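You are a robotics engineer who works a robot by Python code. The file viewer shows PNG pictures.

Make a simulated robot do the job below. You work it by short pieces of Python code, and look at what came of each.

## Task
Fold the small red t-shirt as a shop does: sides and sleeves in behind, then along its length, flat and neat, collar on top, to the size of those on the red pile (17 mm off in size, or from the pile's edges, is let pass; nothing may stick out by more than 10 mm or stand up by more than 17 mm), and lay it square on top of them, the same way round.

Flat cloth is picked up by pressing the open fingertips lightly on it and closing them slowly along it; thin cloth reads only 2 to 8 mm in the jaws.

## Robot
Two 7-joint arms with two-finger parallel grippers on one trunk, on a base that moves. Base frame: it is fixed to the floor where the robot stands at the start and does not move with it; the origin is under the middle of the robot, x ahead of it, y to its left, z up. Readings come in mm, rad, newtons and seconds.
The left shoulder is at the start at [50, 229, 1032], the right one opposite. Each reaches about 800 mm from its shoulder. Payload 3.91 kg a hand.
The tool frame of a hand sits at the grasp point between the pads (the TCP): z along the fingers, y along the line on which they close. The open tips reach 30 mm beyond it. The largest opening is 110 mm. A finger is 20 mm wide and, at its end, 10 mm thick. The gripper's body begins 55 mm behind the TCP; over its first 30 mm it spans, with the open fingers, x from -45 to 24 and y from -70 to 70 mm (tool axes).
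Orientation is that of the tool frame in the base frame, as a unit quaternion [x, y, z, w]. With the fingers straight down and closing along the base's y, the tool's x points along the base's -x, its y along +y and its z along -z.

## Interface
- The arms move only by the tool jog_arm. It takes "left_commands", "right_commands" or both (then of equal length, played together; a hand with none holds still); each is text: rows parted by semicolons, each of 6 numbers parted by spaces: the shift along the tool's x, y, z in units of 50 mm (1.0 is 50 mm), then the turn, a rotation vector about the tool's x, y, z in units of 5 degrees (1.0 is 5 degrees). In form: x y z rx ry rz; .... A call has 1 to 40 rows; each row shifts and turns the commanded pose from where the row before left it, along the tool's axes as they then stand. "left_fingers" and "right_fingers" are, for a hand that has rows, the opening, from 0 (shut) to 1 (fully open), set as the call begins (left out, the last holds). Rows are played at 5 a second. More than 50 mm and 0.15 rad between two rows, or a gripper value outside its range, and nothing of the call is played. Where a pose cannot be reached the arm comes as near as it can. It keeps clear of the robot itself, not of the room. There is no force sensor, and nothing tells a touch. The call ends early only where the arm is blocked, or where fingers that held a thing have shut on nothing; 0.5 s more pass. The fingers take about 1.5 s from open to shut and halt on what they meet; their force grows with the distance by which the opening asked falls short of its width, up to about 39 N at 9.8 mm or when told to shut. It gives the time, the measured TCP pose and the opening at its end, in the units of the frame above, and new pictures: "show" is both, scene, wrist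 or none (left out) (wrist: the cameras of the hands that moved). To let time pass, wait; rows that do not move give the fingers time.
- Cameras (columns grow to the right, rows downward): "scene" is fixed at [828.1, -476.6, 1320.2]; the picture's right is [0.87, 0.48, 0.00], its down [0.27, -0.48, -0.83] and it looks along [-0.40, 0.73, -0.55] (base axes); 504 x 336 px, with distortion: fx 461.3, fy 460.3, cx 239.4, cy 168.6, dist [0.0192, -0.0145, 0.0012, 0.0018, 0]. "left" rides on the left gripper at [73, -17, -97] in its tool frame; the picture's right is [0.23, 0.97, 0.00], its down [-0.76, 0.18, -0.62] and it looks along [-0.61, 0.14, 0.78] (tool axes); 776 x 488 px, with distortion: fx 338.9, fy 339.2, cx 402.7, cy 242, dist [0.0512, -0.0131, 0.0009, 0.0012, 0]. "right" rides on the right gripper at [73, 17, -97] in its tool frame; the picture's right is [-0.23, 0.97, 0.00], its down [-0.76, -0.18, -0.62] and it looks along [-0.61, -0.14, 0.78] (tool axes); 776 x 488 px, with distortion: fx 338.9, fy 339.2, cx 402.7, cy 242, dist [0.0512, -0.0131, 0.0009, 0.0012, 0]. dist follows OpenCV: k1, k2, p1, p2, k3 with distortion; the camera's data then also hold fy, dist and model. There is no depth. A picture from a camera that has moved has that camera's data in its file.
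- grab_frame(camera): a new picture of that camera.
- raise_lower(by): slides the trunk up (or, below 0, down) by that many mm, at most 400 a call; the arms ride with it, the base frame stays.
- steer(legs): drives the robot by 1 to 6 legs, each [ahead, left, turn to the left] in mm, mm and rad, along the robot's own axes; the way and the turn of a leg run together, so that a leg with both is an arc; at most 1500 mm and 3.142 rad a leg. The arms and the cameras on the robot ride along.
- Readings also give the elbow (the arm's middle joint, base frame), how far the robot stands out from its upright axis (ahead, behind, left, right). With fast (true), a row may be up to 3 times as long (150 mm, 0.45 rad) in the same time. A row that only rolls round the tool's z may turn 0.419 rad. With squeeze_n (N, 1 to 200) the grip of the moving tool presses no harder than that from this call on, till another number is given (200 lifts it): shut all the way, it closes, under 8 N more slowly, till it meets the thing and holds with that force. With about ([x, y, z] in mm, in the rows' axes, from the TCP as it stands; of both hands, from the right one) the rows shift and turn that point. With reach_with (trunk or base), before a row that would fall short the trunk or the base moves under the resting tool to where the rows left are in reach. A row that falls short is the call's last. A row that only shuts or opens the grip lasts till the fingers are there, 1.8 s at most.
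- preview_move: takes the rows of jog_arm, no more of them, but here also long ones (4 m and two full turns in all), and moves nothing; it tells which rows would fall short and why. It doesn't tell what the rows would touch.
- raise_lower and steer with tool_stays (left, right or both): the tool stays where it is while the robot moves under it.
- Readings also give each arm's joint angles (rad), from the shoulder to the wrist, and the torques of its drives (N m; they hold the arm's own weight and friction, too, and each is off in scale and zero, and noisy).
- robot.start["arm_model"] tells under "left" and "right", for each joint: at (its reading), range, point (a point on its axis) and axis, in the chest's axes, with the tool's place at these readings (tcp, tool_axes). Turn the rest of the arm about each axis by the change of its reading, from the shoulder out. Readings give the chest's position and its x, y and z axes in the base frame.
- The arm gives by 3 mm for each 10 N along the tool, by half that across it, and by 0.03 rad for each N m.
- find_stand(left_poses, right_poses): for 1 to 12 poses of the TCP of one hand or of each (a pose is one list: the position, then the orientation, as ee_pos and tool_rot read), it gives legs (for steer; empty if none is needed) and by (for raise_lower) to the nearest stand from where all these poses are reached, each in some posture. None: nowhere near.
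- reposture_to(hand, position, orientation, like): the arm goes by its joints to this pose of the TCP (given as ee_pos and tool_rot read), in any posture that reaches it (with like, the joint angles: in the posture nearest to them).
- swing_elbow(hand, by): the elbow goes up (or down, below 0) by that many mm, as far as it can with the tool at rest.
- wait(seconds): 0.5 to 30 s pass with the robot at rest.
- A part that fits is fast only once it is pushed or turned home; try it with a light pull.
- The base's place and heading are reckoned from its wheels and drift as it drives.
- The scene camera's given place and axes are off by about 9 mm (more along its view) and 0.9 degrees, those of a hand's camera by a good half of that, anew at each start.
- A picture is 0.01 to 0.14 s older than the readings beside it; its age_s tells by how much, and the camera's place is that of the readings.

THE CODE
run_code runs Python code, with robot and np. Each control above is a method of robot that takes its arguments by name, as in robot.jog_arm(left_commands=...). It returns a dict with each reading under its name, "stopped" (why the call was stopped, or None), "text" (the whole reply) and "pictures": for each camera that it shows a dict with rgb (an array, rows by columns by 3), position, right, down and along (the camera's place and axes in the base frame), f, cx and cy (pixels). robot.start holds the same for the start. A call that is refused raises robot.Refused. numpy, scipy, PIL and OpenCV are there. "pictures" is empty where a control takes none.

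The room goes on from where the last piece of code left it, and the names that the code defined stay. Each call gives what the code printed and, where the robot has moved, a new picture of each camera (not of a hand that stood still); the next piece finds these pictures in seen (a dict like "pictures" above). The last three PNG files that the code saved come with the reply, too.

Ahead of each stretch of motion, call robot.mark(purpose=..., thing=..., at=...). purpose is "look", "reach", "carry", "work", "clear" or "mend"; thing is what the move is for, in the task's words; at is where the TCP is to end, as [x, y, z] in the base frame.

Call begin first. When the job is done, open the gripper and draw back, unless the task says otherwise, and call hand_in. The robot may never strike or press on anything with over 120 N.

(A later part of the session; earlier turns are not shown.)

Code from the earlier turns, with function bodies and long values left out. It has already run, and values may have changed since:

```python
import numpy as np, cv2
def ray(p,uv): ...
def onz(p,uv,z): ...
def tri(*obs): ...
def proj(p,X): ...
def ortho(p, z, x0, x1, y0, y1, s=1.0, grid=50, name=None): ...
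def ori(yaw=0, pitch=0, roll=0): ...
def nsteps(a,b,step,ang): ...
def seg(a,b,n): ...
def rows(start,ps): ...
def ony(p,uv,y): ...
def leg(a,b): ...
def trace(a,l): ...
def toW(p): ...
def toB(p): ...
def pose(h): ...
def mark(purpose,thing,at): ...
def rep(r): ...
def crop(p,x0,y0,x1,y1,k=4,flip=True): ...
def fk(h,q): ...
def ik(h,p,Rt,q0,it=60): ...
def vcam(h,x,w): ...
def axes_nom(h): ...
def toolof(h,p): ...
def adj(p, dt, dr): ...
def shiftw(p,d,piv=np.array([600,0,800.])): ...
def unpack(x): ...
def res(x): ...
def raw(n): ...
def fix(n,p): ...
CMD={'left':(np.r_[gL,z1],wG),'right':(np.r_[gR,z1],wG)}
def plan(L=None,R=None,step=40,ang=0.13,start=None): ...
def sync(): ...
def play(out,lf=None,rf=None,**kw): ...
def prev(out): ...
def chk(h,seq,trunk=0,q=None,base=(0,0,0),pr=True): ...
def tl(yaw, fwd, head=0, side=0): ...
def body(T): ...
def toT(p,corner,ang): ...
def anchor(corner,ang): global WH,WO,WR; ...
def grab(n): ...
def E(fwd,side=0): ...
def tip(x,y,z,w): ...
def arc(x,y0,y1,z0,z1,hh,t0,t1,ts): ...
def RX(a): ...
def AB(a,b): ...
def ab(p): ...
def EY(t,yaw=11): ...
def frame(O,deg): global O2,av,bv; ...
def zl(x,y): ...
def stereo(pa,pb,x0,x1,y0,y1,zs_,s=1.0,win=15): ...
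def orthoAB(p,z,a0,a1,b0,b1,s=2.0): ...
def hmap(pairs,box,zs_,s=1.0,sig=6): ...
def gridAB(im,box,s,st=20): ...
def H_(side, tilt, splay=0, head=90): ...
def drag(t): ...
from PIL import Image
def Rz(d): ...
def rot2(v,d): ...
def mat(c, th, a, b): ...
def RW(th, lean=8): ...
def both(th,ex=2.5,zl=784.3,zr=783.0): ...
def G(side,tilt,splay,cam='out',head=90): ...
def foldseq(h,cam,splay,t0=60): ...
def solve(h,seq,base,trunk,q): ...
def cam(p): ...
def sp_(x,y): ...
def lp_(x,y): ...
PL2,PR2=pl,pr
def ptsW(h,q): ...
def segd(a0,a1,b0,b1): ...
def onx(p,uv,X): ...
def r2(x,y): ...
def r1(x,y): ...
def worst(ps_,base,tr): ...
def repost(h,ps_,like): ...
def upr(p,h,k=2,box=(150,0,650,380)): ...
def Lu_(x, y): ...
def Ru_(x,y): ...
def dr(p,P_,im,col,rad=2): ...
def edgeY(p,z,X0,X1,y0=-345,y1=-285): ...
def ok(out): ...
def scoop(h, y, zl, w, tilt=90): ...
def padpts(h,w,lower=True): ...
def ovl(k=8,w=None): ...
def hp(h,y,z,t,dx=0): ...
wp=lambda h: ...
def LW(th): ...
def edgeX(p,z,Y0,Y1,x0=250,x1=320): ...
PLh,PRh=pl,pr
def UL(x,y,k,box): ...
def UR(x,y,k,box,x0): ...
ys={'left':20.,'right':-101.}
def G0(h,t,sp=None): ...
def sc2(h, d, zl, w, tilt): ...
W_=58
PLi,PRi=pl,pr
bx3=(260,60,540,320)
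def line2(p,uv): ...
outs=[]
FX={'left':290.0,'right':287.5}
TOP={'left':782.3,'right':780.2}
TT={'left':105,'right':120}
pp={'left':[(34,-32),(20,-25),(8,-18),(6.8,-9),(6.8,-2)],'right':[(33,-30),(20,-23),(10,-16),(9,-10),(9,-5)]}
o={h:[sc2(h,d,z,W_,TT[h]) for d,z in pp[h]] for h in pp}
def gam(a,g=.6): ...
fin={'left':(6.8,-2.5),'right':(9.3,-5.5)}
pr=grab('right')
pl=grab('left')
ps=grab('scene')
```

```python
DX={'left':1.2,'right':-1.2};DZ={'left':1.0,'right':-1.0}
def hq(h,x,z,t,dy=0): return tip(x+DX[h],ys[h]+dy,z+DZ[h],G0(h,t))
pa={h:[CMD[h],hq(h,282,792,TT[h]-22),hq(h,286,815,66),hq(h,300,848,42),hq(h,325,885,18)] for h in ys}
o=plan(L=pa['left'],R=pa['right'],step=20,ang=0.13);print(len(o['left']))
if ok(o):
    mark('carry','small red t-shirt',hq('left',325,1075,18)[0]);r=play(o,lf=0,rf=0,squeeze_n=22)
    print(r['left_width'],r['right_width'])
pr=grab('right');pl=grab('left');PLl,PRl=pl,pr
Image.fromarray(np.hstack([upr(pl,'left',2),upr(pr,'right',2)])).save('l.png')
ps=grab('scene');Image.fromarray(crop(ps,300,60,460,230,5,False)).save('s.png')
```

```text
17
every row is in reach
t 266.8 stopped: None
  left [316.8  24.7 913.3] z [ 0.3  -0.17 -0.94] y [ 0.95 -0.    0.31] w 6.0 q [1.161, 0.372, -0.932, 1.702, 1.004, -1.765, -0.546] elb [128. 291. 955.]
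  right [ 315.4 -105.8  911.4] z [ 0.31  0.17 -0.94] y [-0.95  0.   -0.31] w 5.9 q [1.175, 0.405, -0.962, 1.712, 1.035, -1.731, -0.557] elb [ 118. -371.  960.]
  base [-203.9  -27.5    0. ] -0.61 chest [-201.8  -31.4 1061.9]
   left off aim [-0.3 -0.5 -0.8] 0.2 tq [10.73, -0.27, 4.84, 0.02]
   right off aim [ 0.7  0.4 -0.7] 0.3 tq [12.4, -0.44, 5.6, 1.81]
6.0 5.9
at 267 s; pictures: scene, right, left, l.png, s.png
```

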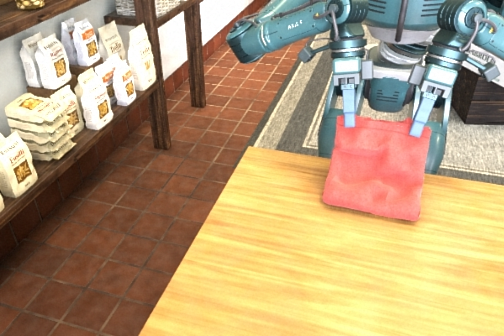

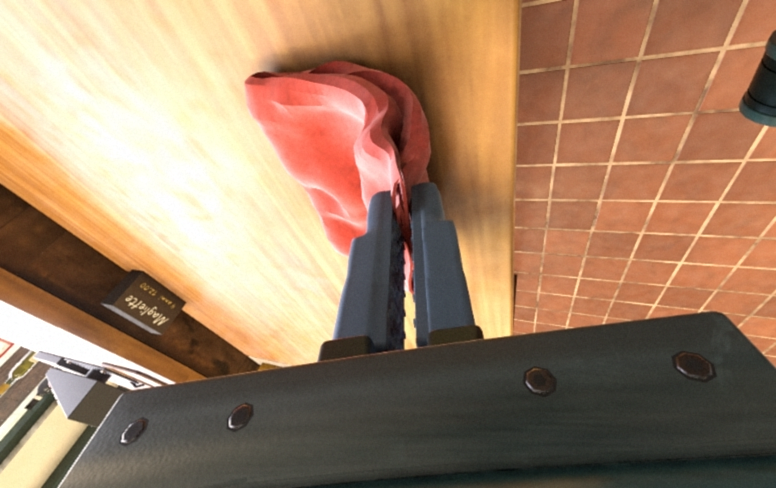

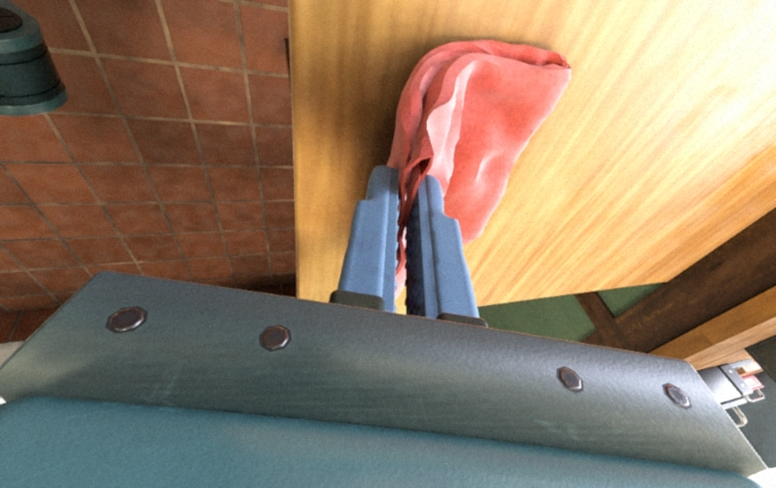

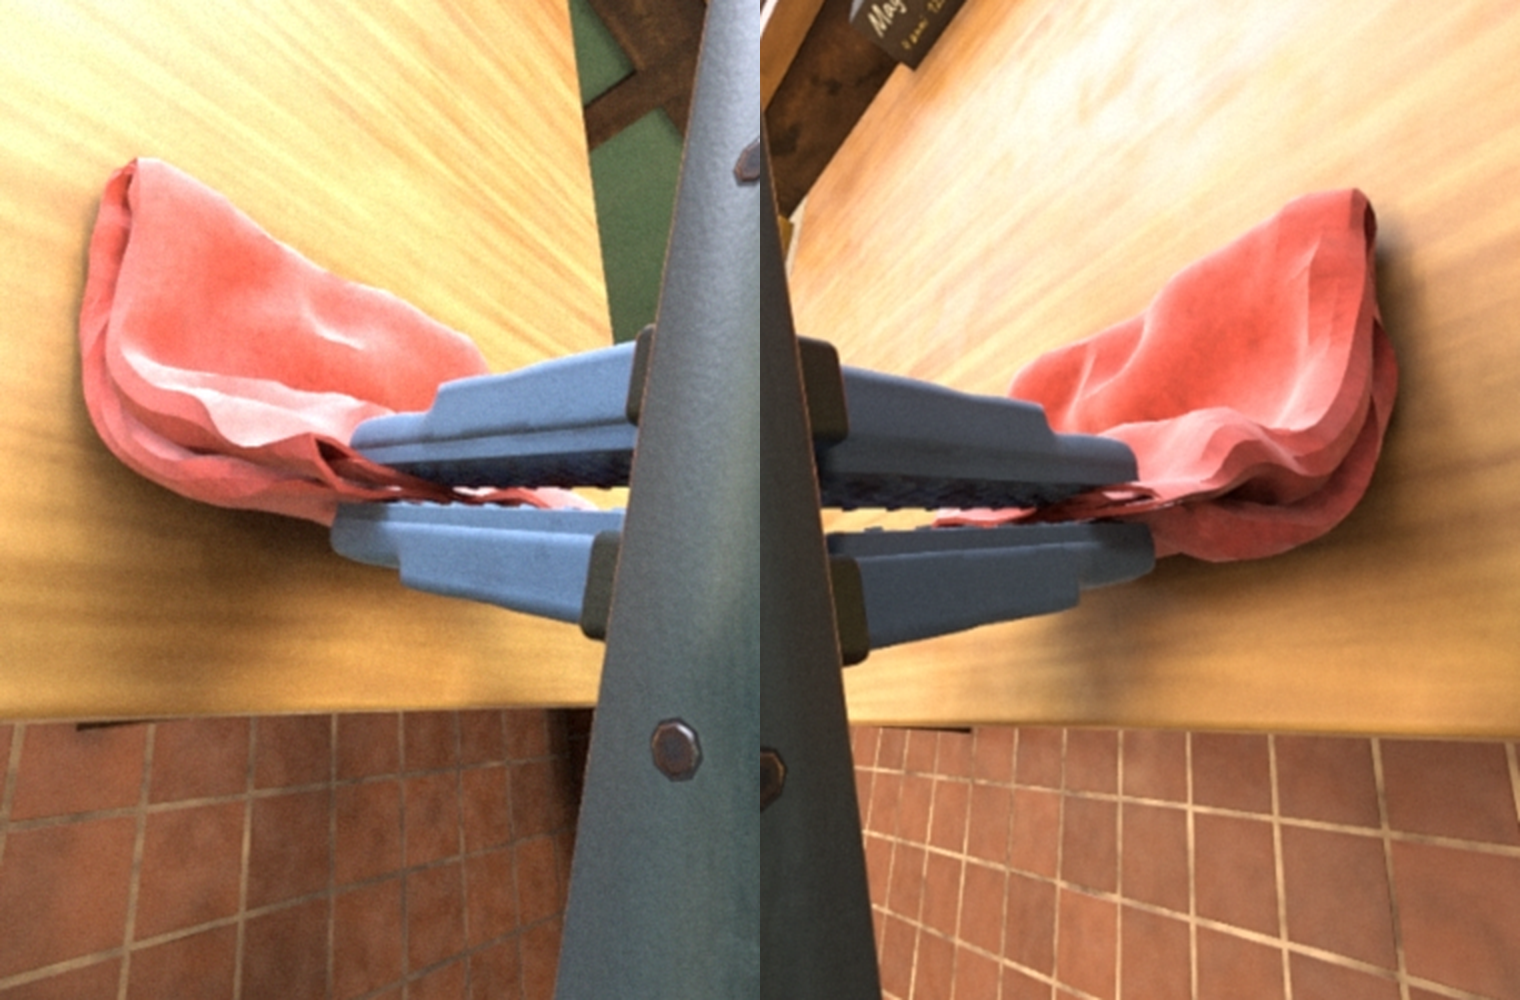

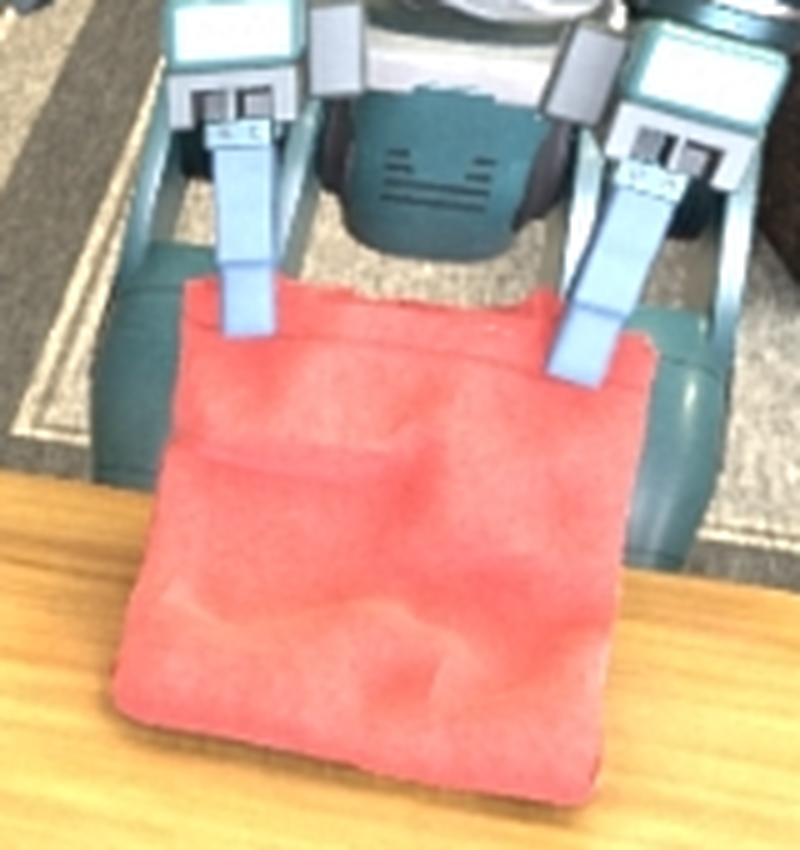

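```python
mark('carry','small red t-shirt',[315,525,1115])
r=rep(robot.raise_lower(by=205));sync()
ps=grab('scene');PSm=ps;pr=grab('right');pl=grab('left');PLm,PRm=pl,pr
Image.fromarray(crop(ps,300,0,480,200,4,False)).save('s.png')
Image.fromarray(np.hstack([upr(pl,'left',2),upr(pr,'right',2)])).save('l.png')
```

```text
t 270.1 stopped: None
  left [ 317.2   25.6 1117.3] z [ 0.3  -0.17 -0.94] y [ 0.95 -0.    0.31] w 6.0 q [1.171, 0.38, -0.948, 1.705, 1.016, -1.752, -0.538] elb [ 128.  294. 1162.]
  right [ 315.3 -106.4 1115.2] z [ 0.31  0.17 -0.94] y [-0.95  0.01 -0.31] w 5.9 q [1.182, 0.41, -0.97, 1.714, 1.04, -1.724, -0.553] elb [ 117. -373. 1166.]
  base [-203.8  -27.5    0. ] -0.61 chest [-201.5  -31.3 1265.5]
at 271 s; pictures: scene, right, left, s.png, l.png
```

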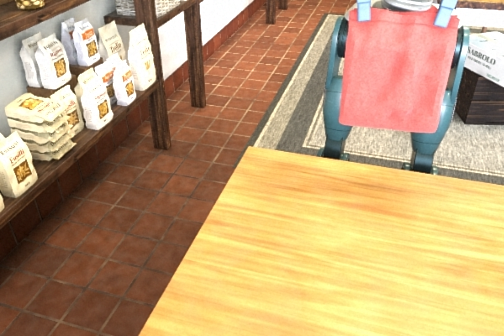

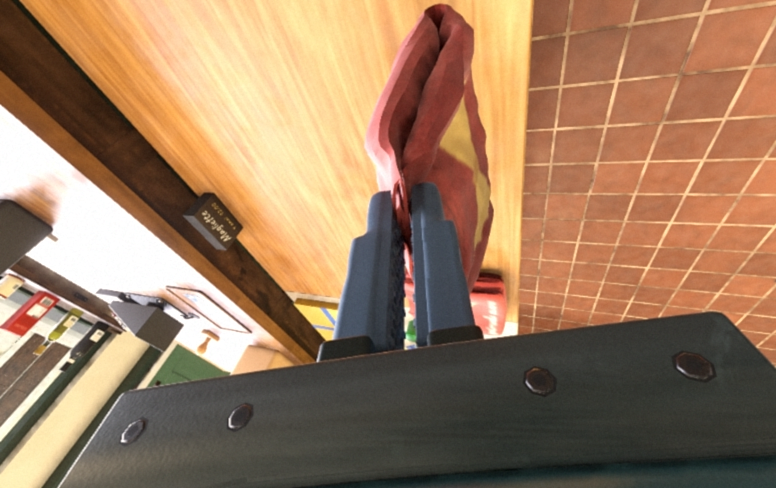

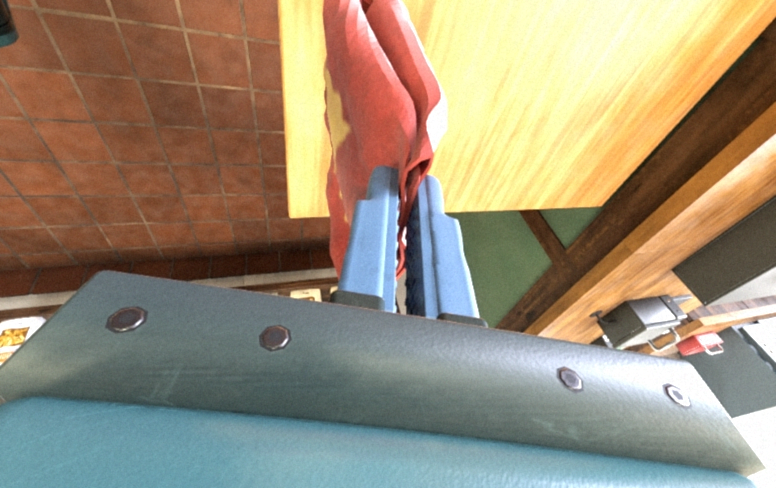

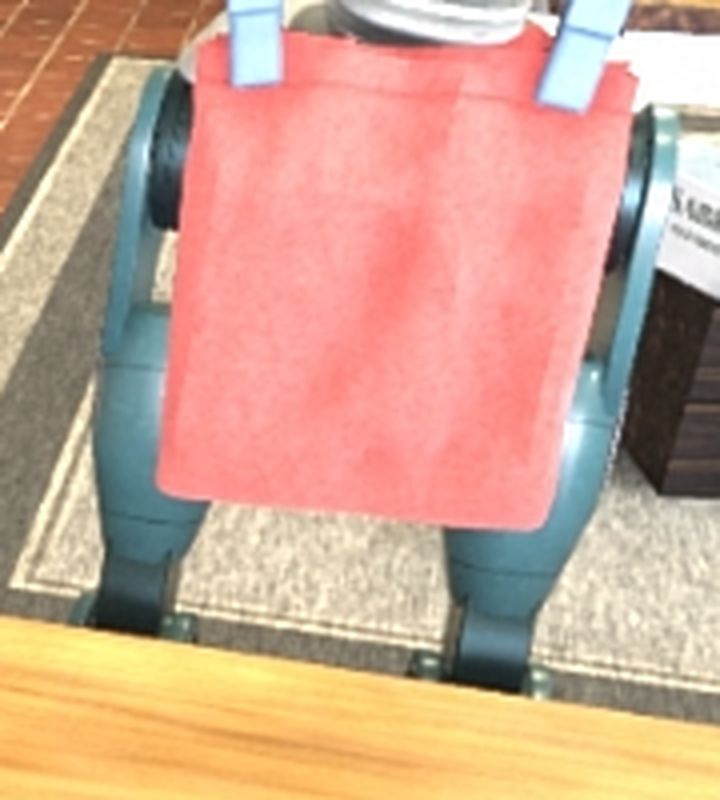

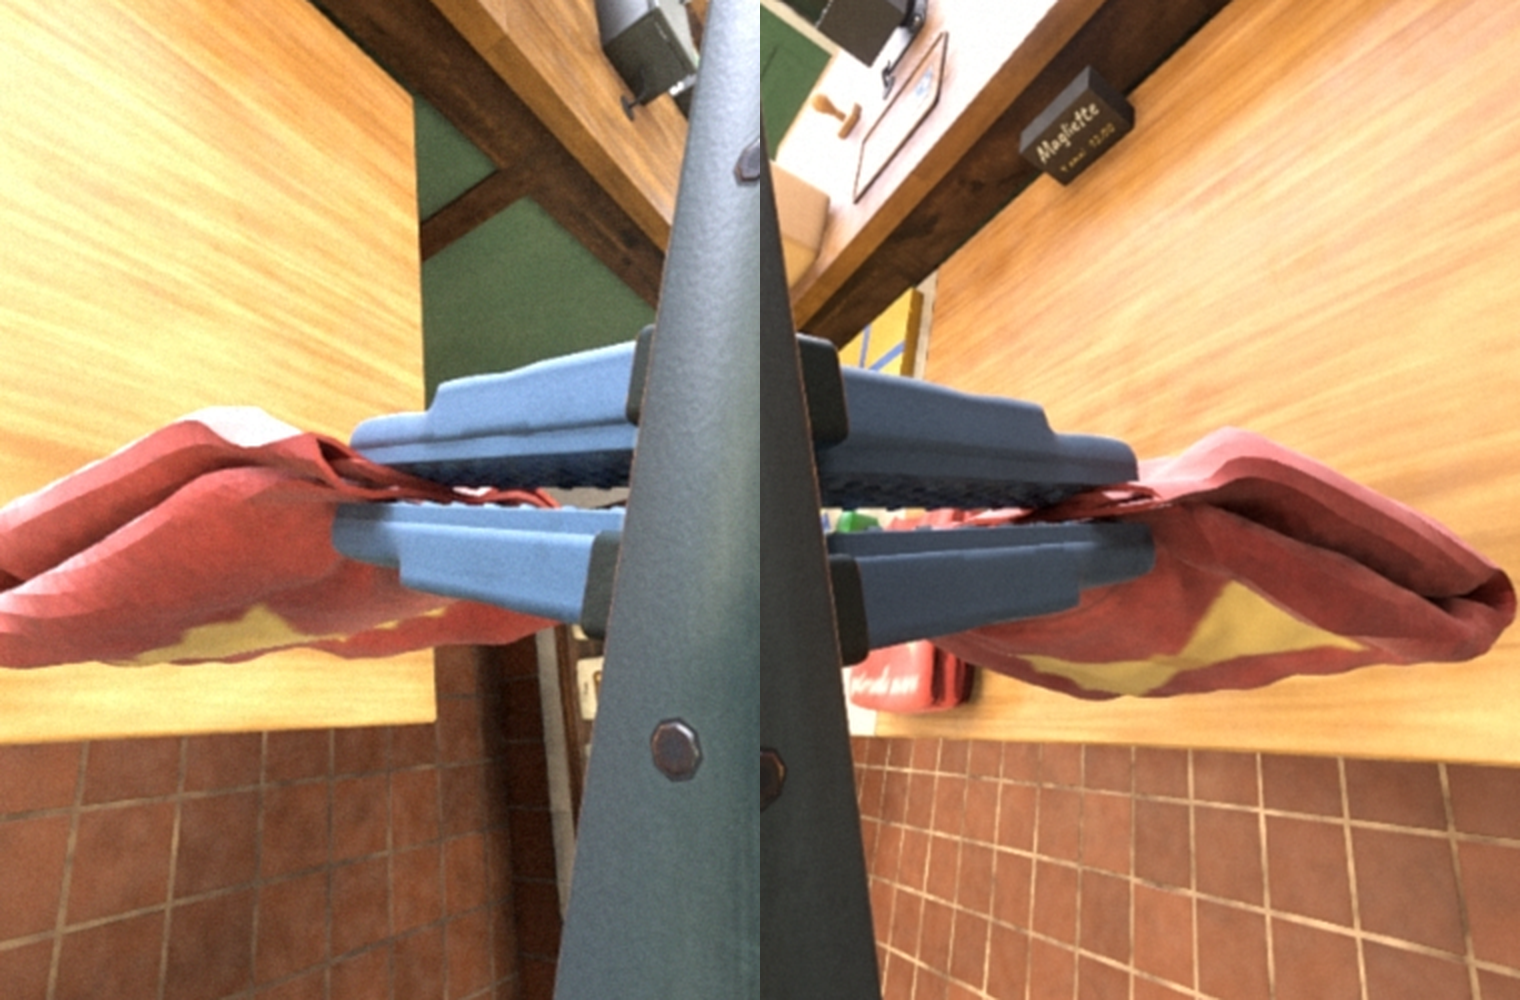

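```python
def frontv(p,X,y0,y1,z0,z1,s=3,grid=25):
    Y,Z=np.meshgrid(np.arange(y0,y1,1/s),np.arange(z1,z0,-1/s))
    uv=proj(p,np.c_[np.full(Y.size,X),Y.ravel(),Z.ravel()]).astype(np.float32)
    im=np.ascontiguousarray(cv2.remap(p['rgb'],uv[:,0].reshape(Y.shape),uv[:,1].reshape(Y.shape),cv2.INTER_CUBIC));ov=im.copy()
    for y in range(int(np.ceil(y0/grid))*grid,int(y1),grid): c=int((y-y0)*s);cv2.line(ov,(c,0),(c,im.shape[0]),(0,0,255),1)
    for z in range(int(np.ceil(z0/grid))*grid,int(z1),grid): c=int((z1-z)*s);cv2.line(ov,(0,c),(im.shape[1],c),(0,0,255),1)
    im=cv2.addWeighted(ov,.3,im,.7,0)
    for y in range(int(np.ceil(y0/grid))*grid,int(y1),grid): cv2.putText(im,str(y),(int((y-y0)*s)+2,12),0,.4,(0,255,255),1)
    for z in range(int(np.ceil(z0/grid))*grid,int(z1),grid): cv2.putText(im,str(z),(2,int((z1-z)*s)-2),0,.4,(0,255,255),1)
    return im
Image.fromarray(frontv(PSm,335,-160,90,860,1130,4)).save('o.png')
print('bottom -Y',tri((PSm,(300+160/4,490/4)),(PRm,(440,6))))
for h in ys: p_,w_=pose(h);print(h,(p_+30*w_.apply([0,0,1])).round(1))
```

```text
bottom -Y (array([ 348.3, -114.5,  896.2]), [1.9, 1.9])
left [ 326.3   20.4 1089.2]
right [ 324.6 -101.3 1087.1]
at 271 s; pictures: o.png
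```

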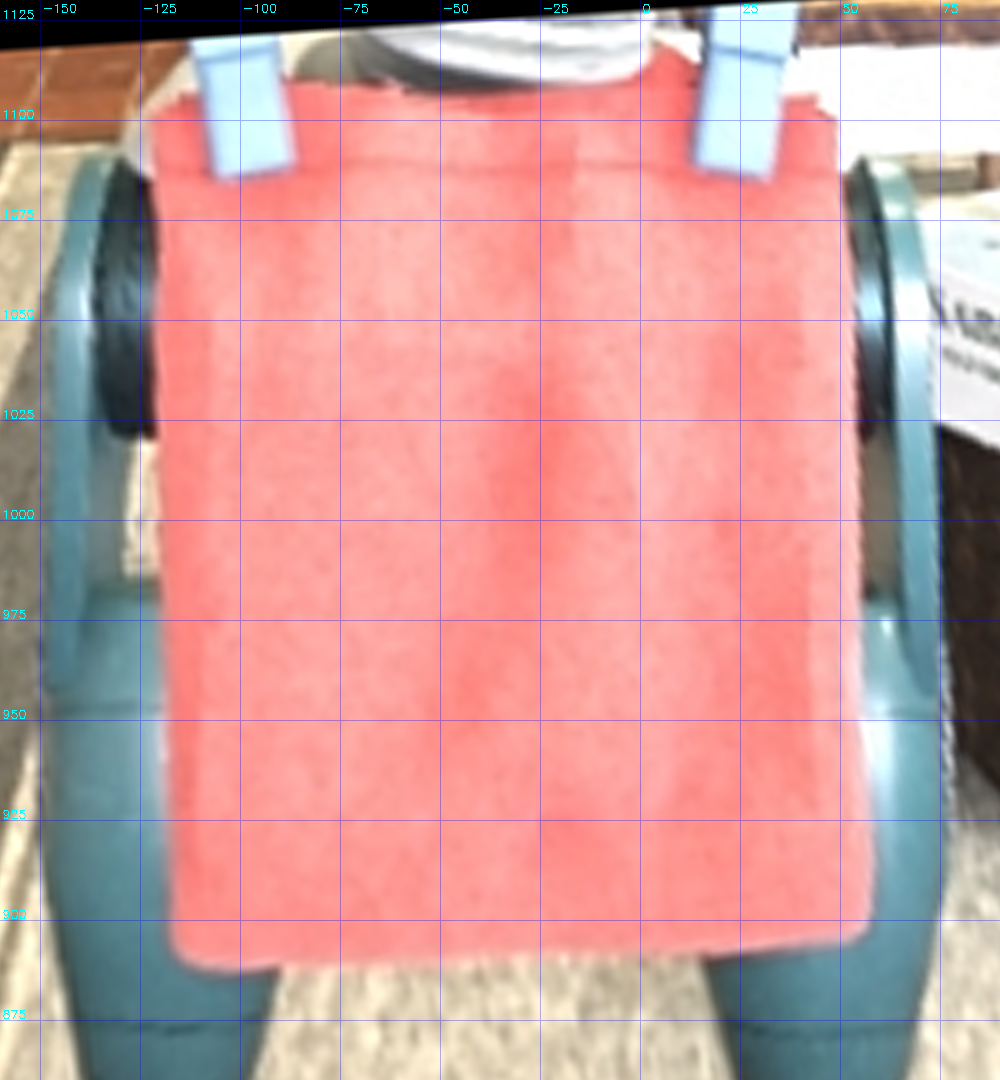

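```python
a0=np.array([-203.8,-27.5,np.radians(-.61)]);a1=np.array([-215,477,0.])
mark('carry','small red t-shirt',[305,525,1115])
r=rep(robot.steer(legs=[leg(a0,a1)]));sync()
pr=grab('right');pl=grab('left');PLn,PRn=pl,pr
a_=ortho(pl,835,240,600,300,660,2.2,25);b_=ortho(pr,833,240,600,300,660,2.2,25)
Image.fromarray(np.hstack([a_,b_])).save('o.png')
Image.fromarray(np.hstack([upr(pl,'left',2,(150,0,650,380)),upr(pr,'right',2,(150,0,650,380))])).save('l.png')
```

```text
t 275.9 stopped: None
  left [ 309.1  546.3 1118.1] z [ 0.31 -0.17 -0.94] y [0.95 0.   0.31] w 6.0 q [1.171, 0.38, -0.948, 1.707, 1.016, -1.754, -0.536] elb [ 120.  814. 1162.]
  right [ 308.2  415.2 1116.1] z [ 0.31  0.17 -0.94] y [-0.95 -0.   -0.31] w 5.9 q [1.182, 0.41, -0.969, 1.716, 1.042, -1.726, -0.552] elb [ 112.  148. 1166.]
  base [-206.2  486.7    0. ] -0.27 chest [-208.6  487.7 1265.8]
at 276 s; pictures: scene, right, left, o.png, l.png
```

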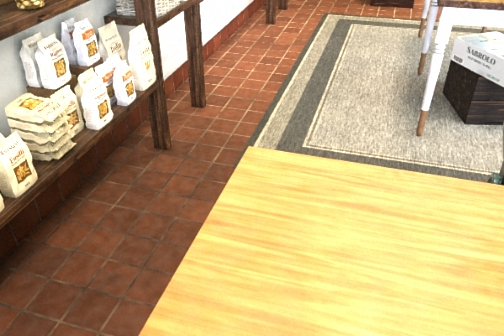

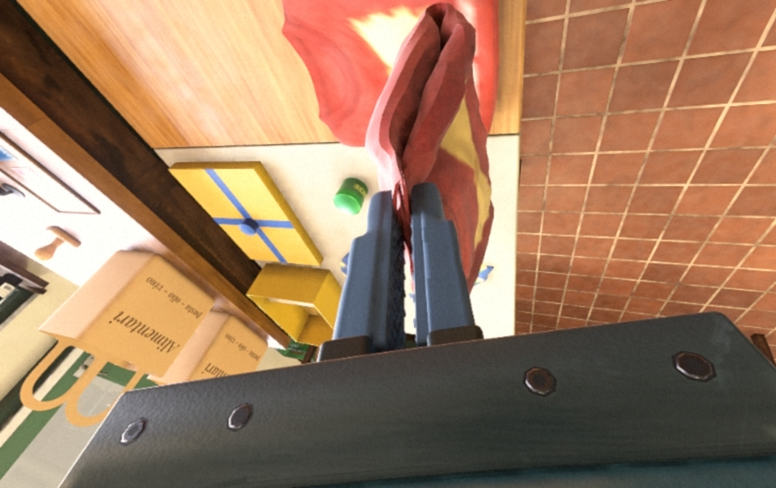

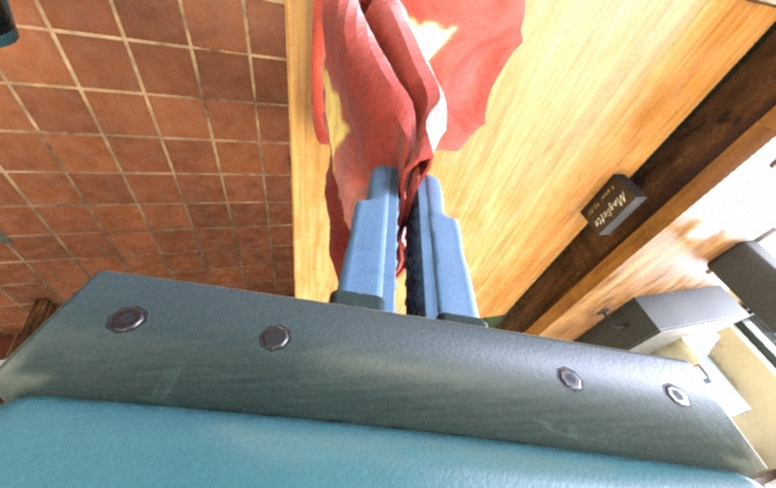

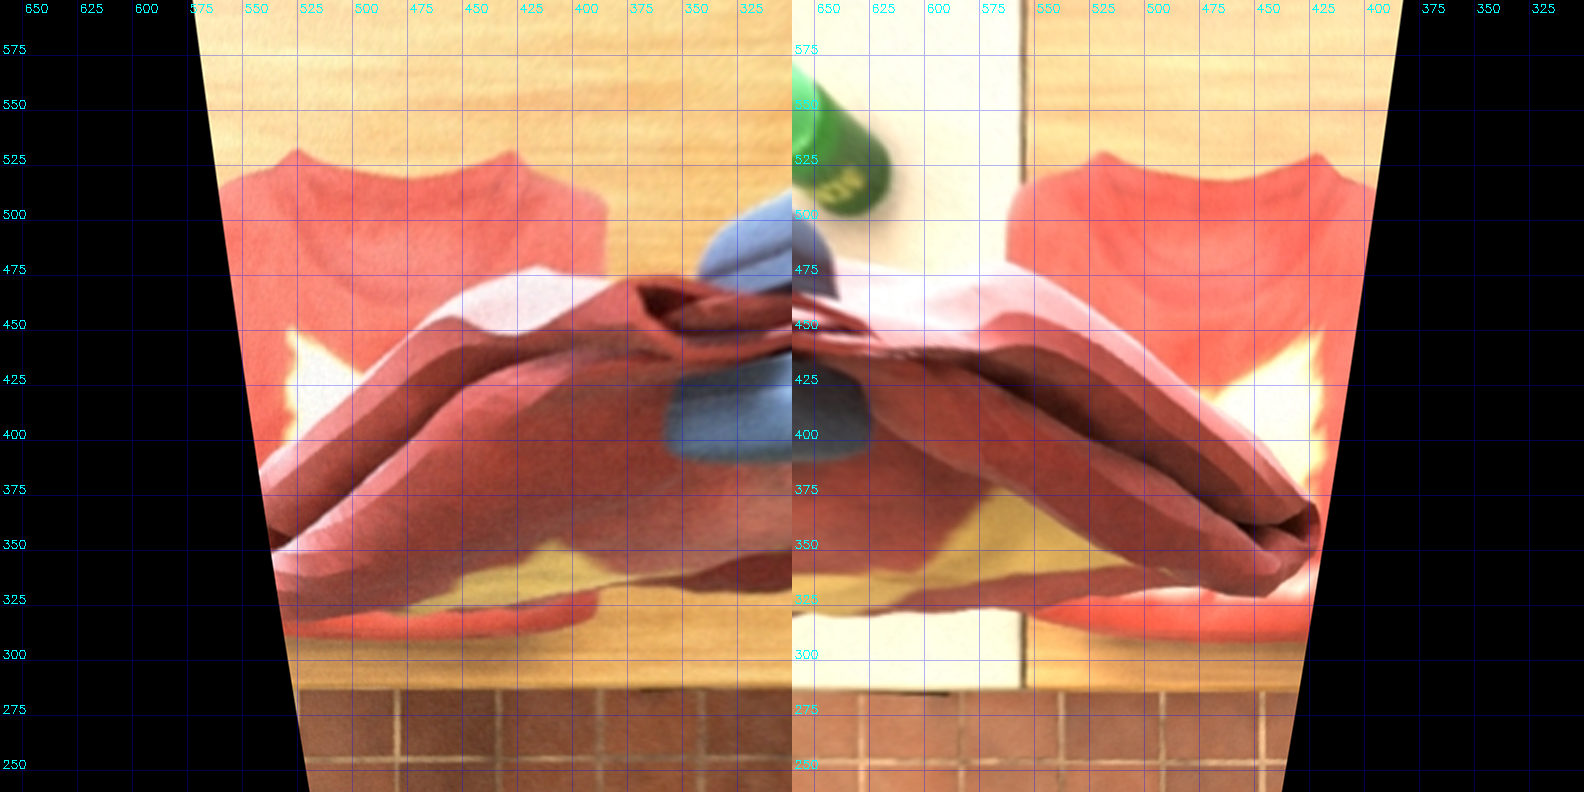

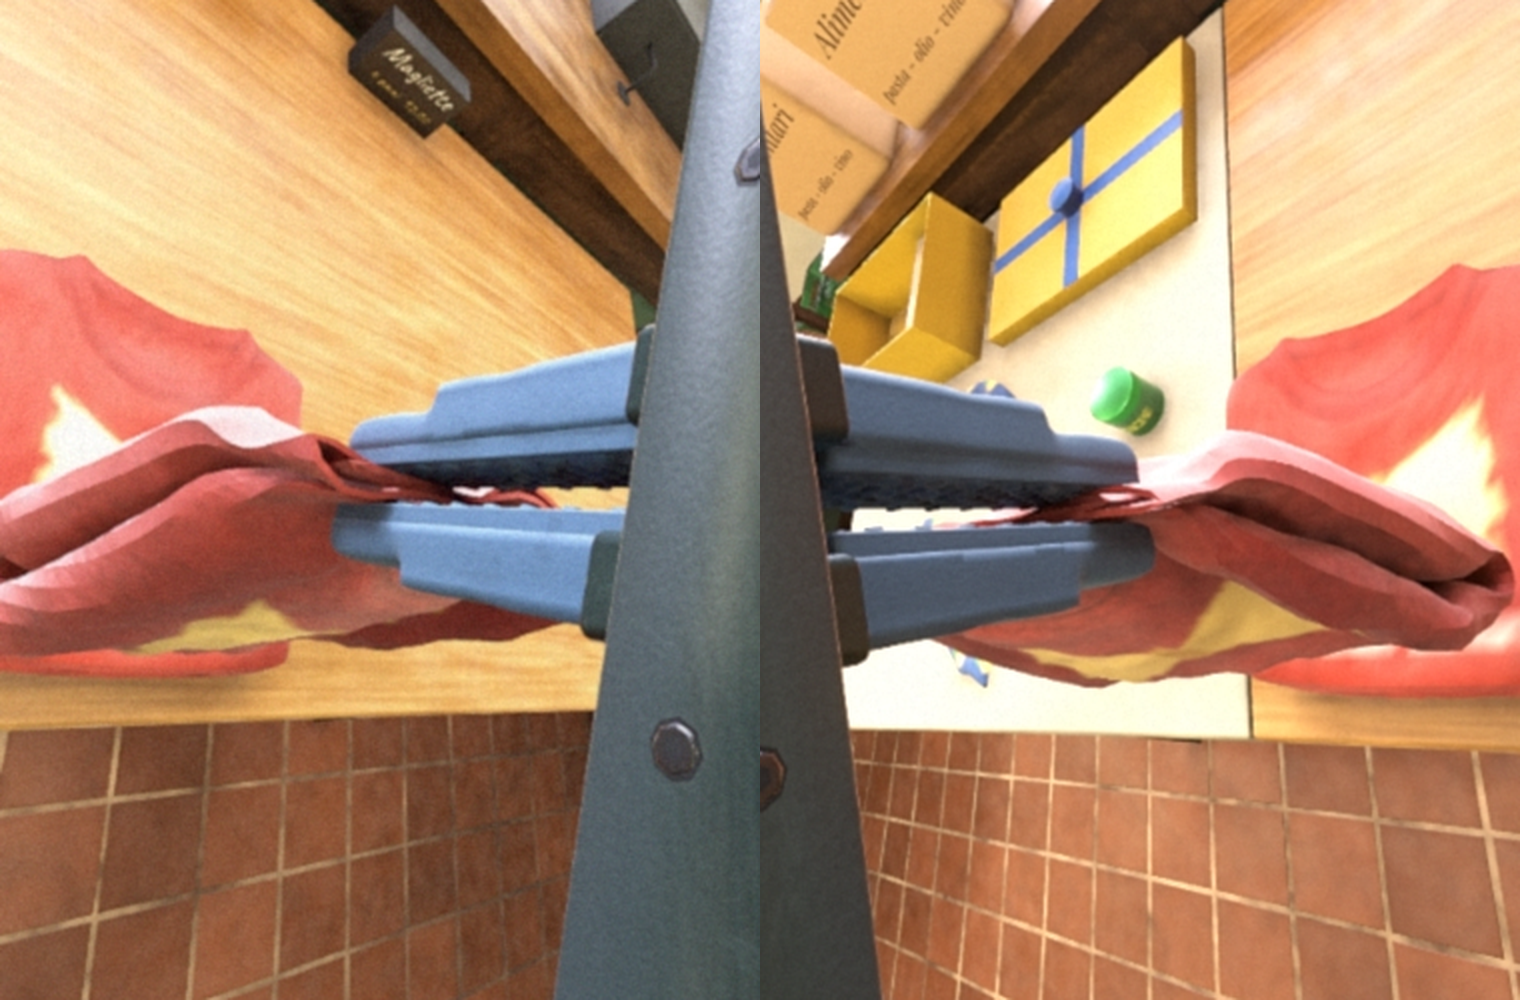

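```python
def UL2(x,y): return Lu_(x,y)
print(tri((PLn,Lu_(80,254)),(PRn,Ru_(1283,338))),tri((PLn,Lu_(246,329)),(PRn,Ru_(1456,264))),tri((PLn,Lu_(55,388)),(PRn,Ru_(1482,400))))
ys={'left':534.5,'right':413.5};DX={'left':0.3,'right':-0.3}
lay=[(305,1045,12),(335,1020,6),(378,998,0),(420,965,-8),(460,925,-15),(487,885,-20),(500,858,-22)]
for bx in(-30,0,25):
  for h in('left',):
    s=[hq(h,*p_) for p_ in lay]
    Q,e=solve(h,s,(bx,480,0),233,np.array([1.0,.6,-1.05,2.2,1.1,-1.7,-.2]))
    print(bx,round(e));print(Q[[0,1,2,-1]].round(2))
```

```text
(array([539.2, 524. , 824.2]), [0.8, 0.8]) (array([537.8, 422.7, 824.6]), [1.4, 1.4]) (array([549.3, 471. , 636.9]), [1.4, 1.4])
-30 1
[[ 1.49  0.62 -1.52  2.34  1.29 -1.47  0.13]
 [ 1.51  0.62 -1.61  2.16  1.39 -1.36 -0.03]
 [ 1.47  0.57 -1.61  1.9   1.5  -1.34 -0.24]
 [ 1.21 -0.16 -1.44  0.13  1.62 -1.56 -1.28]]
0 0
[[ 1.52  0.6  -1.56  2.43  1.29 -1.47  0.25]
 [ 1.52  0.62 -1.63  2.26  1.37 -1.36  0.08]
 [ 1.47  0.59 -1.63  2.02  1.47 -1.33 -0.14]
 [ 1.19  0.11 -1.54  0.71  1.69 -1.5  -0.98]]
25 6
[[ 1.56  0.58 -1.59  2.48  1.28 -1.47  0.35]
 [ 1.54  0.61 -1.66  2.34  1.35 -1.36  0.17]
 [ 1.48  0.61 -1.64  2.11  1.45 -1.33 -0.07]
 [ 1.18  0.21 -1.56  0.93  1.69 -1.46 -0.86]]
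at 276 s; pictures: none, as the robot has not moved
```

```python
ys={'left':533.9,'right':413.2}
def hq(h,x,z,t,dy=0,f=0):
    sg=1 if h=='left' else -1
    return tip(x+sg*(0.4-2.15*f),ys[h]+dy,z+sg*(1.0-2.15*(1-f)),G0(h,t))
lay=[(291,1052,10),(290,1022,8),(325,1019,7),(360,1007,5),(398,985,4)]
o=plan(L=[hq('left',*p_) for p_ in lay],R=[hq('right',*p_) for p_ in lay],step=[12,10,14,16,16],ang=0.11);print(len(o['left']))
if ok(o):
    mark('carry','small red t-shirt',hq('left',503,858,-22)[0]);r=play(o)
pr=grab('right');pl=grab('left');PLo,PRo=pl,pr
a_=ortho(pl,838,240,600,300,660,2.2,25);b_=ortho(pr,836,240,600,300,660,2.2,25)
Image.fromarray(np.hstack([a_,b_])).save('o.png')
Image.fromarray(np.hstack([upr(pl,'left',2,(150,0,650,380)),upr(pr,'right',2,(150,0,650,380))])).save('l.png')
```

```text
16
every row is in reach
t 279.6 stopped: None
  left [ 396.   539.2 1013.7] z [ 0.07 -0.18 -0.98] y [ 1.   -0.    0.07] w 5.9 q [1.197, 0.14, -0.997, 0.942, 1.059, -1.567, -0.922] elb [ 135.  740. 1163.]
  right [ 395.3  408.6 1015.6] z [ 0.07  0.17 -0.98] y [-1.   -0.   -0.07] w 5.9 q [1.204, 0.185, -1.018, 0.97, 1.091, -1.573, -0.948] elb [ 131.  215. 1165.]
  base [-206.2  486.8    0. ] -0.27 chest [-208.4  487.9 1265.8]
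   left off aim [-0.3  0.1  0.4] 0.3 tq [12.58, -0.75, 3.72, 0.54]
   right off aim [-0.2  0.6 -0. ] 0.4 tq [15.54, -0.66, 4.54, 3.25]
at 280 s; pictures: scene, right, left, o.png, l.png
```

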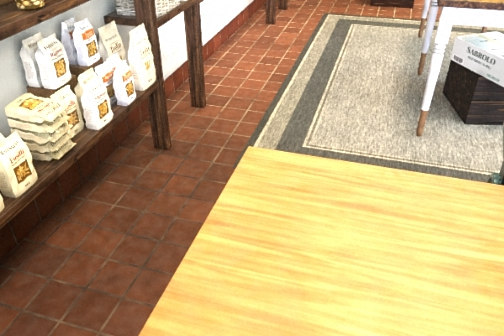

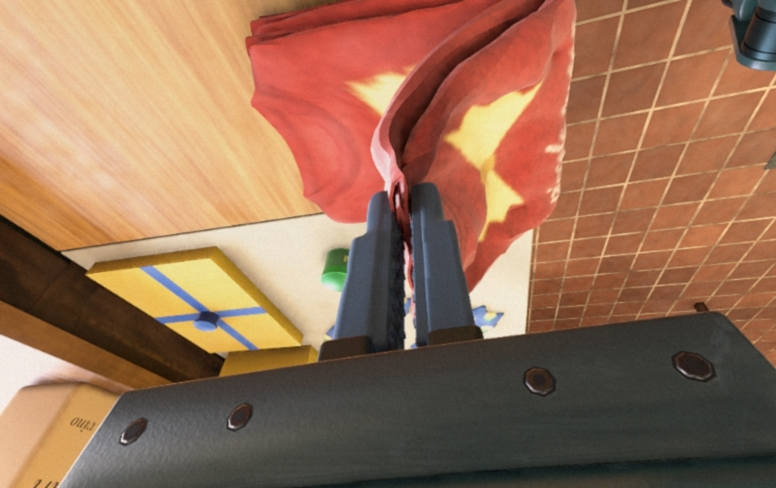

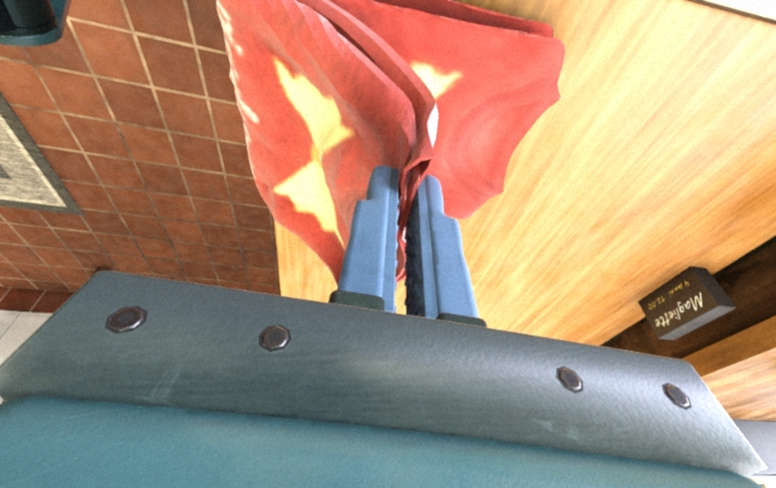

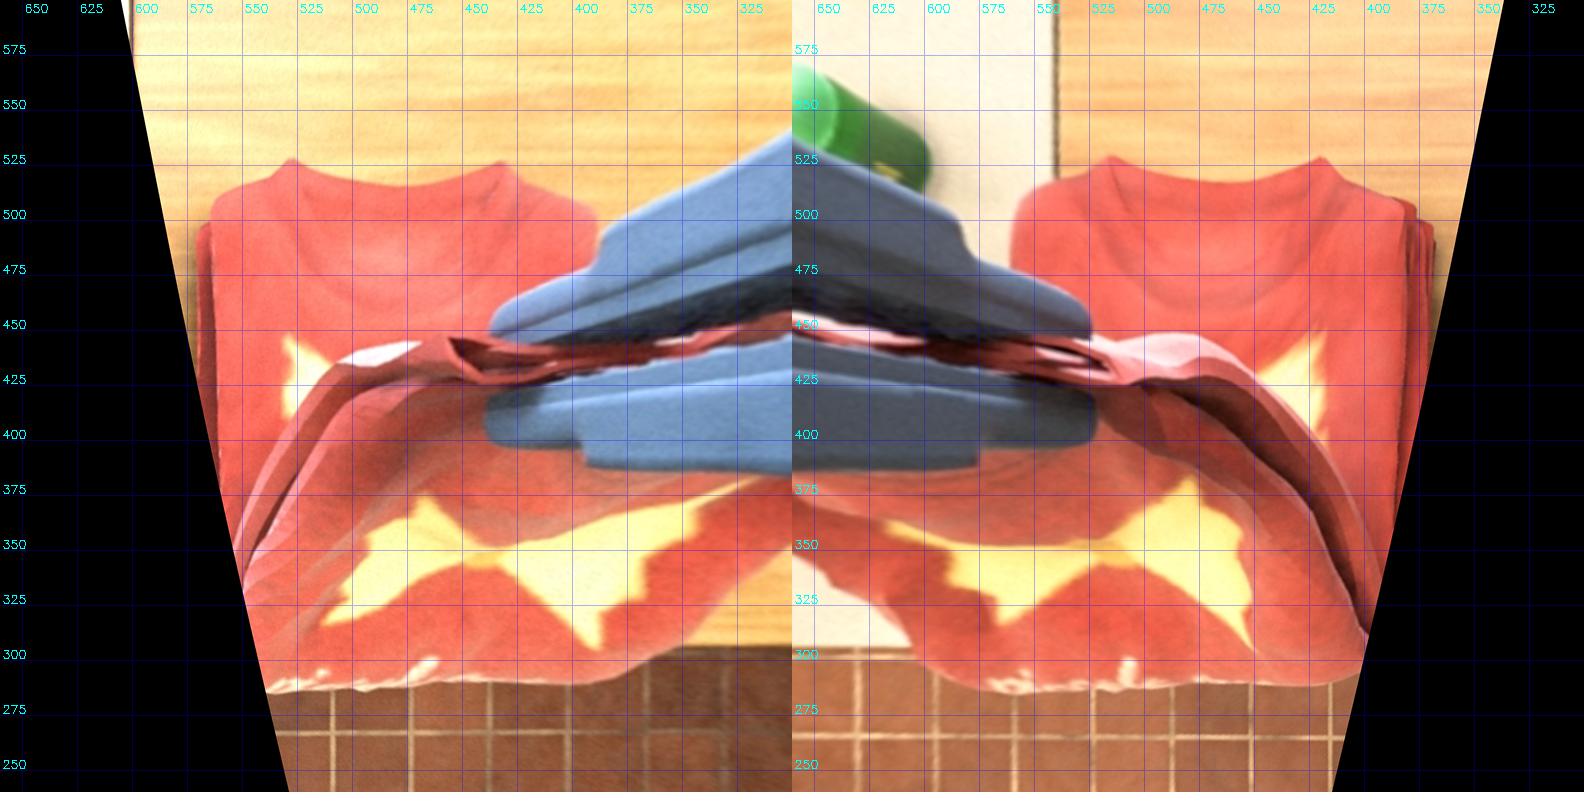

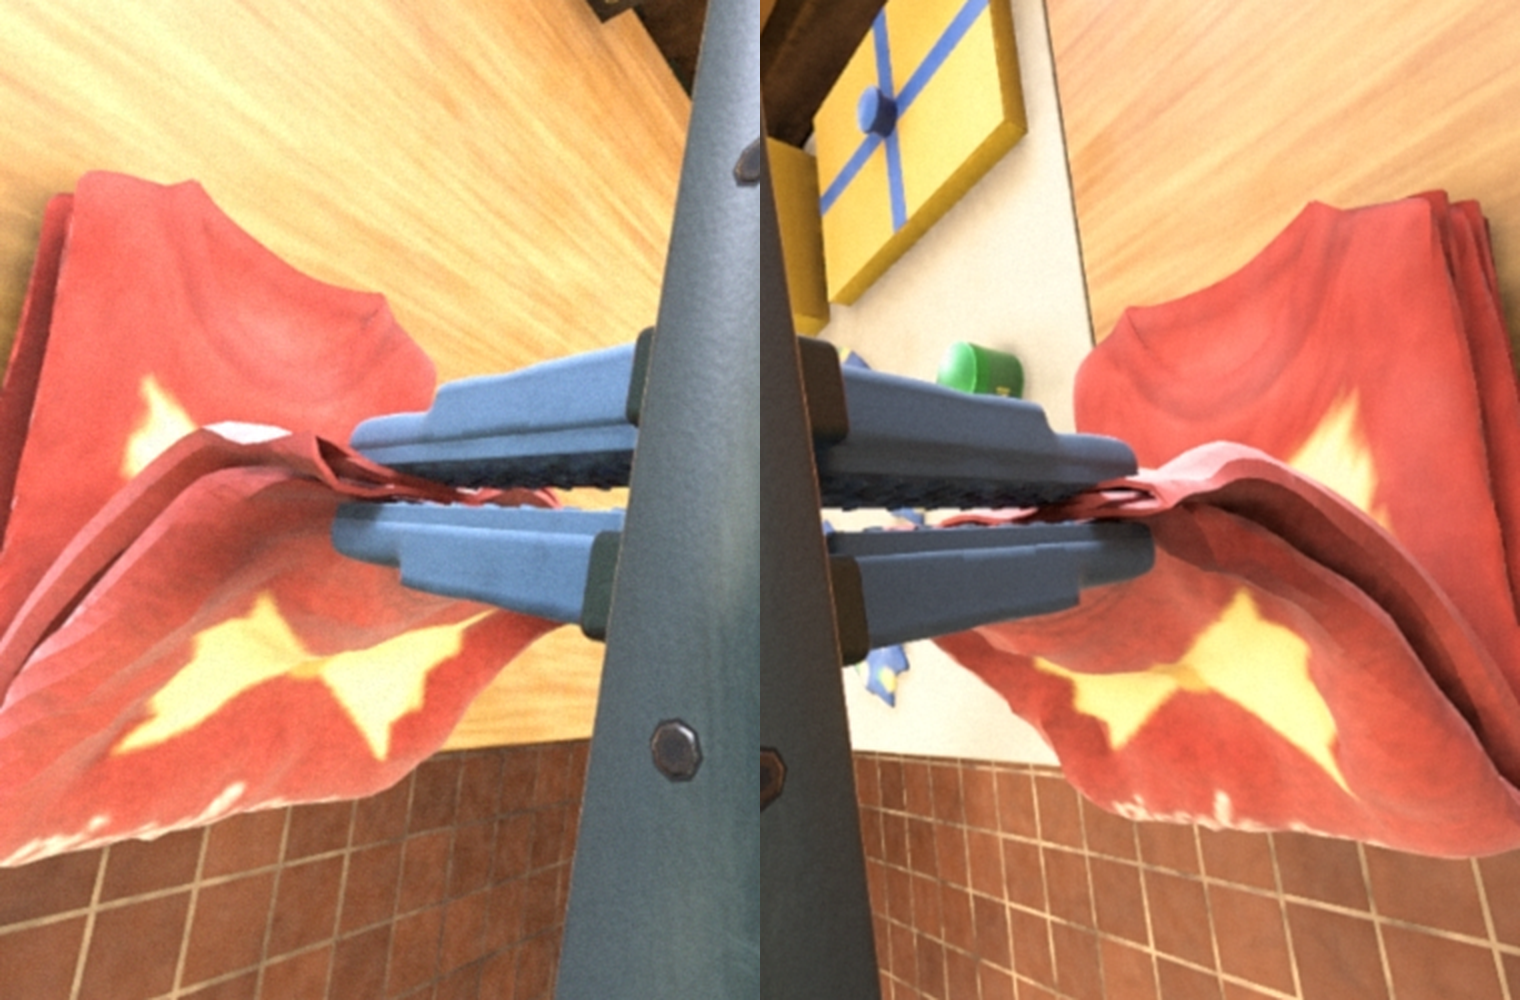

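```python
print('leg foot',np.round(onz(PRh,(492,267),0)),np.round(onz(PLh,(331,55),0)))
for z in(300,450,600): print(z,np.round(onz(PRh,(486,300),z)),np.round(onz(PRh,(481,335),z)))
def xz(p,uv):
    o_,d_=ray(p,uv);return o_[[0,2]],d_[[0,2]]
def isect(a,b):
    t_=np.linalg.solve(np.c_[a[1],-b[1]],b[0]-a[0]);return (a[0]+t_[0]*a[1]).round()
print('left knee front',isect(xz(PLn,(17,25)),xz(PLo,(68,20))),PLn['position'].round(),PLo['position'].round())
for z in(300,400,500): print(z,np.round(onz(PLo,(68,20),z)),np.round(onz(PRo,(733,50),z)),np.round(onz(PLn,(17,25),z)))
print(tri((PLo,Lu_(194,179)),(PRo,Ru_(1130,307))),tri((PLo,Lu_(383,293)),(PRo,Ru_(1312,201))),'l of text',tri((PLo,Lu_(238,787)),(PRo,Ru_(1222,794))))
```

```text
leg foot [ 338. 1213.    0.] [ 350. -266.    0.]
300 [ 314. 1041.  300.] [ 358. 1381.  300.]
450 [278. 788. 450.] [ 313. 1061.  450.]
600 [242. 535. 600.] [268. 742. 600.]
left knee front [-102.  414.] [ 268.  633. 1189.] [ 374.  627. 1091.]
300 [-182.  255.  300.] [-191.  735.  300.] [-156.  249.  300.]
400 [-112.  302.  400.] [-120.  683.  400.] [-108.  292.  400.]
500 [-41. 349. 500.] [-49. 631. 500.] [-61. 335. 500.]
(array([536.6, 522.9, 823.2]), [0.4, 0.4]) (array([534.5, 422.7, 826.1]), [0.1, 0.1]) l of text (array([309.2, 483.1, 868.4]), [0.4, 0.4])
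at 280 s; pictures: none, as the robot has not moved
```

```python
for z in(0,60,120): print(z,np.round(onz(PR2,(320,133),z)-[554.7,-753.3,0]),np.round(onz(PR2,(305,175),z)-[554.7,-753.3,0]),np.round(onz(PR2,(385,170),z)-[554.7,-753.3,0]))
print(np.round(onz(PR2,(265,117),400)-[554.7,-753.3,0]))
Image.fromarray(gam(crop(PR2,200,90,470,380,3,False),.7)).save('o.png')
print(PRo['position'].round(),[np.round(onz(PRo,uv,0)) for uv in[(600,2),(700,2),(640,60)]],[np.round(onz(PLo,uv,0)) for uv in[(100,2),(200,2)]])
```

```text
0 [-127.   39.    0.] [-184. -117.    0.] [ 91. -64.   0.]
60 [-115.   63.   60.] [-169.  -84.   60.] [ 91. -34.  60.]
120 [-103.   87.  120.] [-153.  -51.  120.] [ 91.  -5. 120.]
[-150.  218.  400.]
[ 374.  321. 1092.] [array([-31., 688.,   0.]), array([-274.,  746.,    0.]), array([-170.,  864.,    0.])] [array([-295.,  178.,    0.]), array([-49., 236.,   0.])]
at 280 s; pictures: o.png
```

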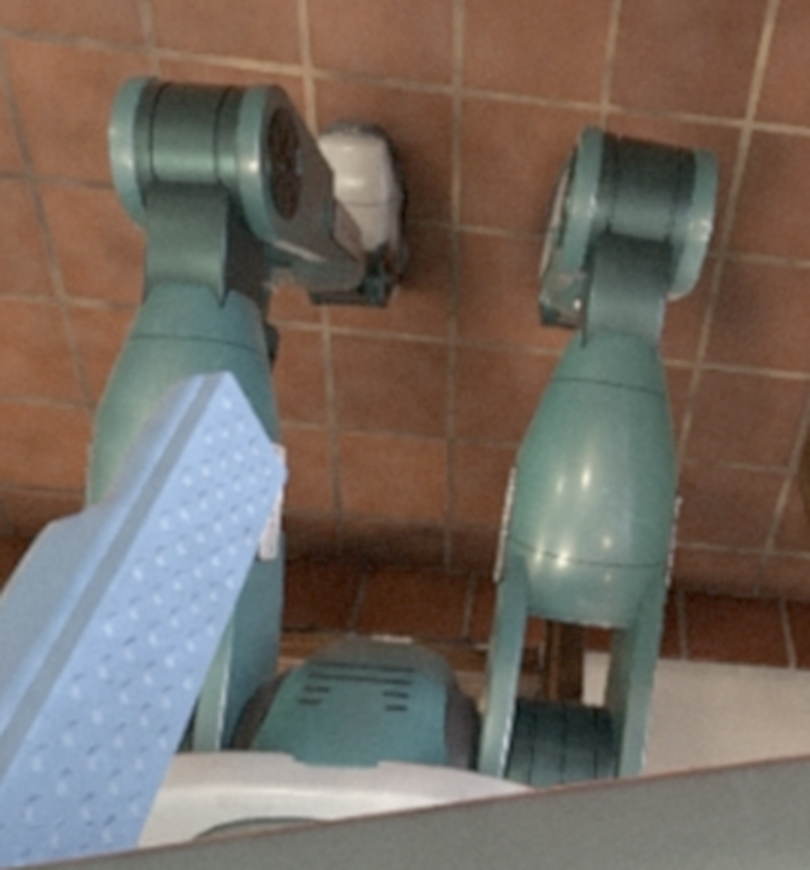

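```python
mark('carry','small red t-shirt',hq('left',503,858,-28)[0])
r=rep(robot.steer(legs=[[262,-10,0]],tool_stays='both'))
for h in ys: print(h,(pose(h)[0]-CMD[h][0]).round(1))
sync()
pr=grab('right');pl=grab('left');PLp,PRp=pl,pr
a_=ortho(pl,827,240,600,300,660,2.2,25);b_=ortho(pr,826,240,600,300,660,2.2,25)
Image.fromarray(np.hstack([a_,b_])).save('o.png')
Image.fromarray(np.hstack([upr(pl,'left',2,(150,0,650,380)),upr(pr,'right',2,(150,0,650,380))])).save('l.png')
```

```text
t 285.8 stopped: None
  left [ 401.2  537.2 1013.3] z [ 0.06 -0.17 -0.98] y [ 1.   -0.01  0.07] w 5.9 q [0.817, 0.517, -1.025, 2.189, 1.038, -1.817, -0.201] elb [ 323.  839. 1084.]
  right [ 400.1  405.2 1015.6] z [ 0.07  0.17 -0.98] y [-1.    0.   -0.07] w 5.9 q [0.852, 0.529, -1.052, 2.185, 1.068, -1.794, -0.202] elb [ 317.  102. 1092.]
  base [ 57.6 474.7   0. ] -0.84 chest [  57.7  475.6 1266.1]
left [ 4.9 -2.  -0. ]
right [ 4.5 -2.8 -0. ]
at 286 s; pictures: scene, right, left, o.png, l.png
```

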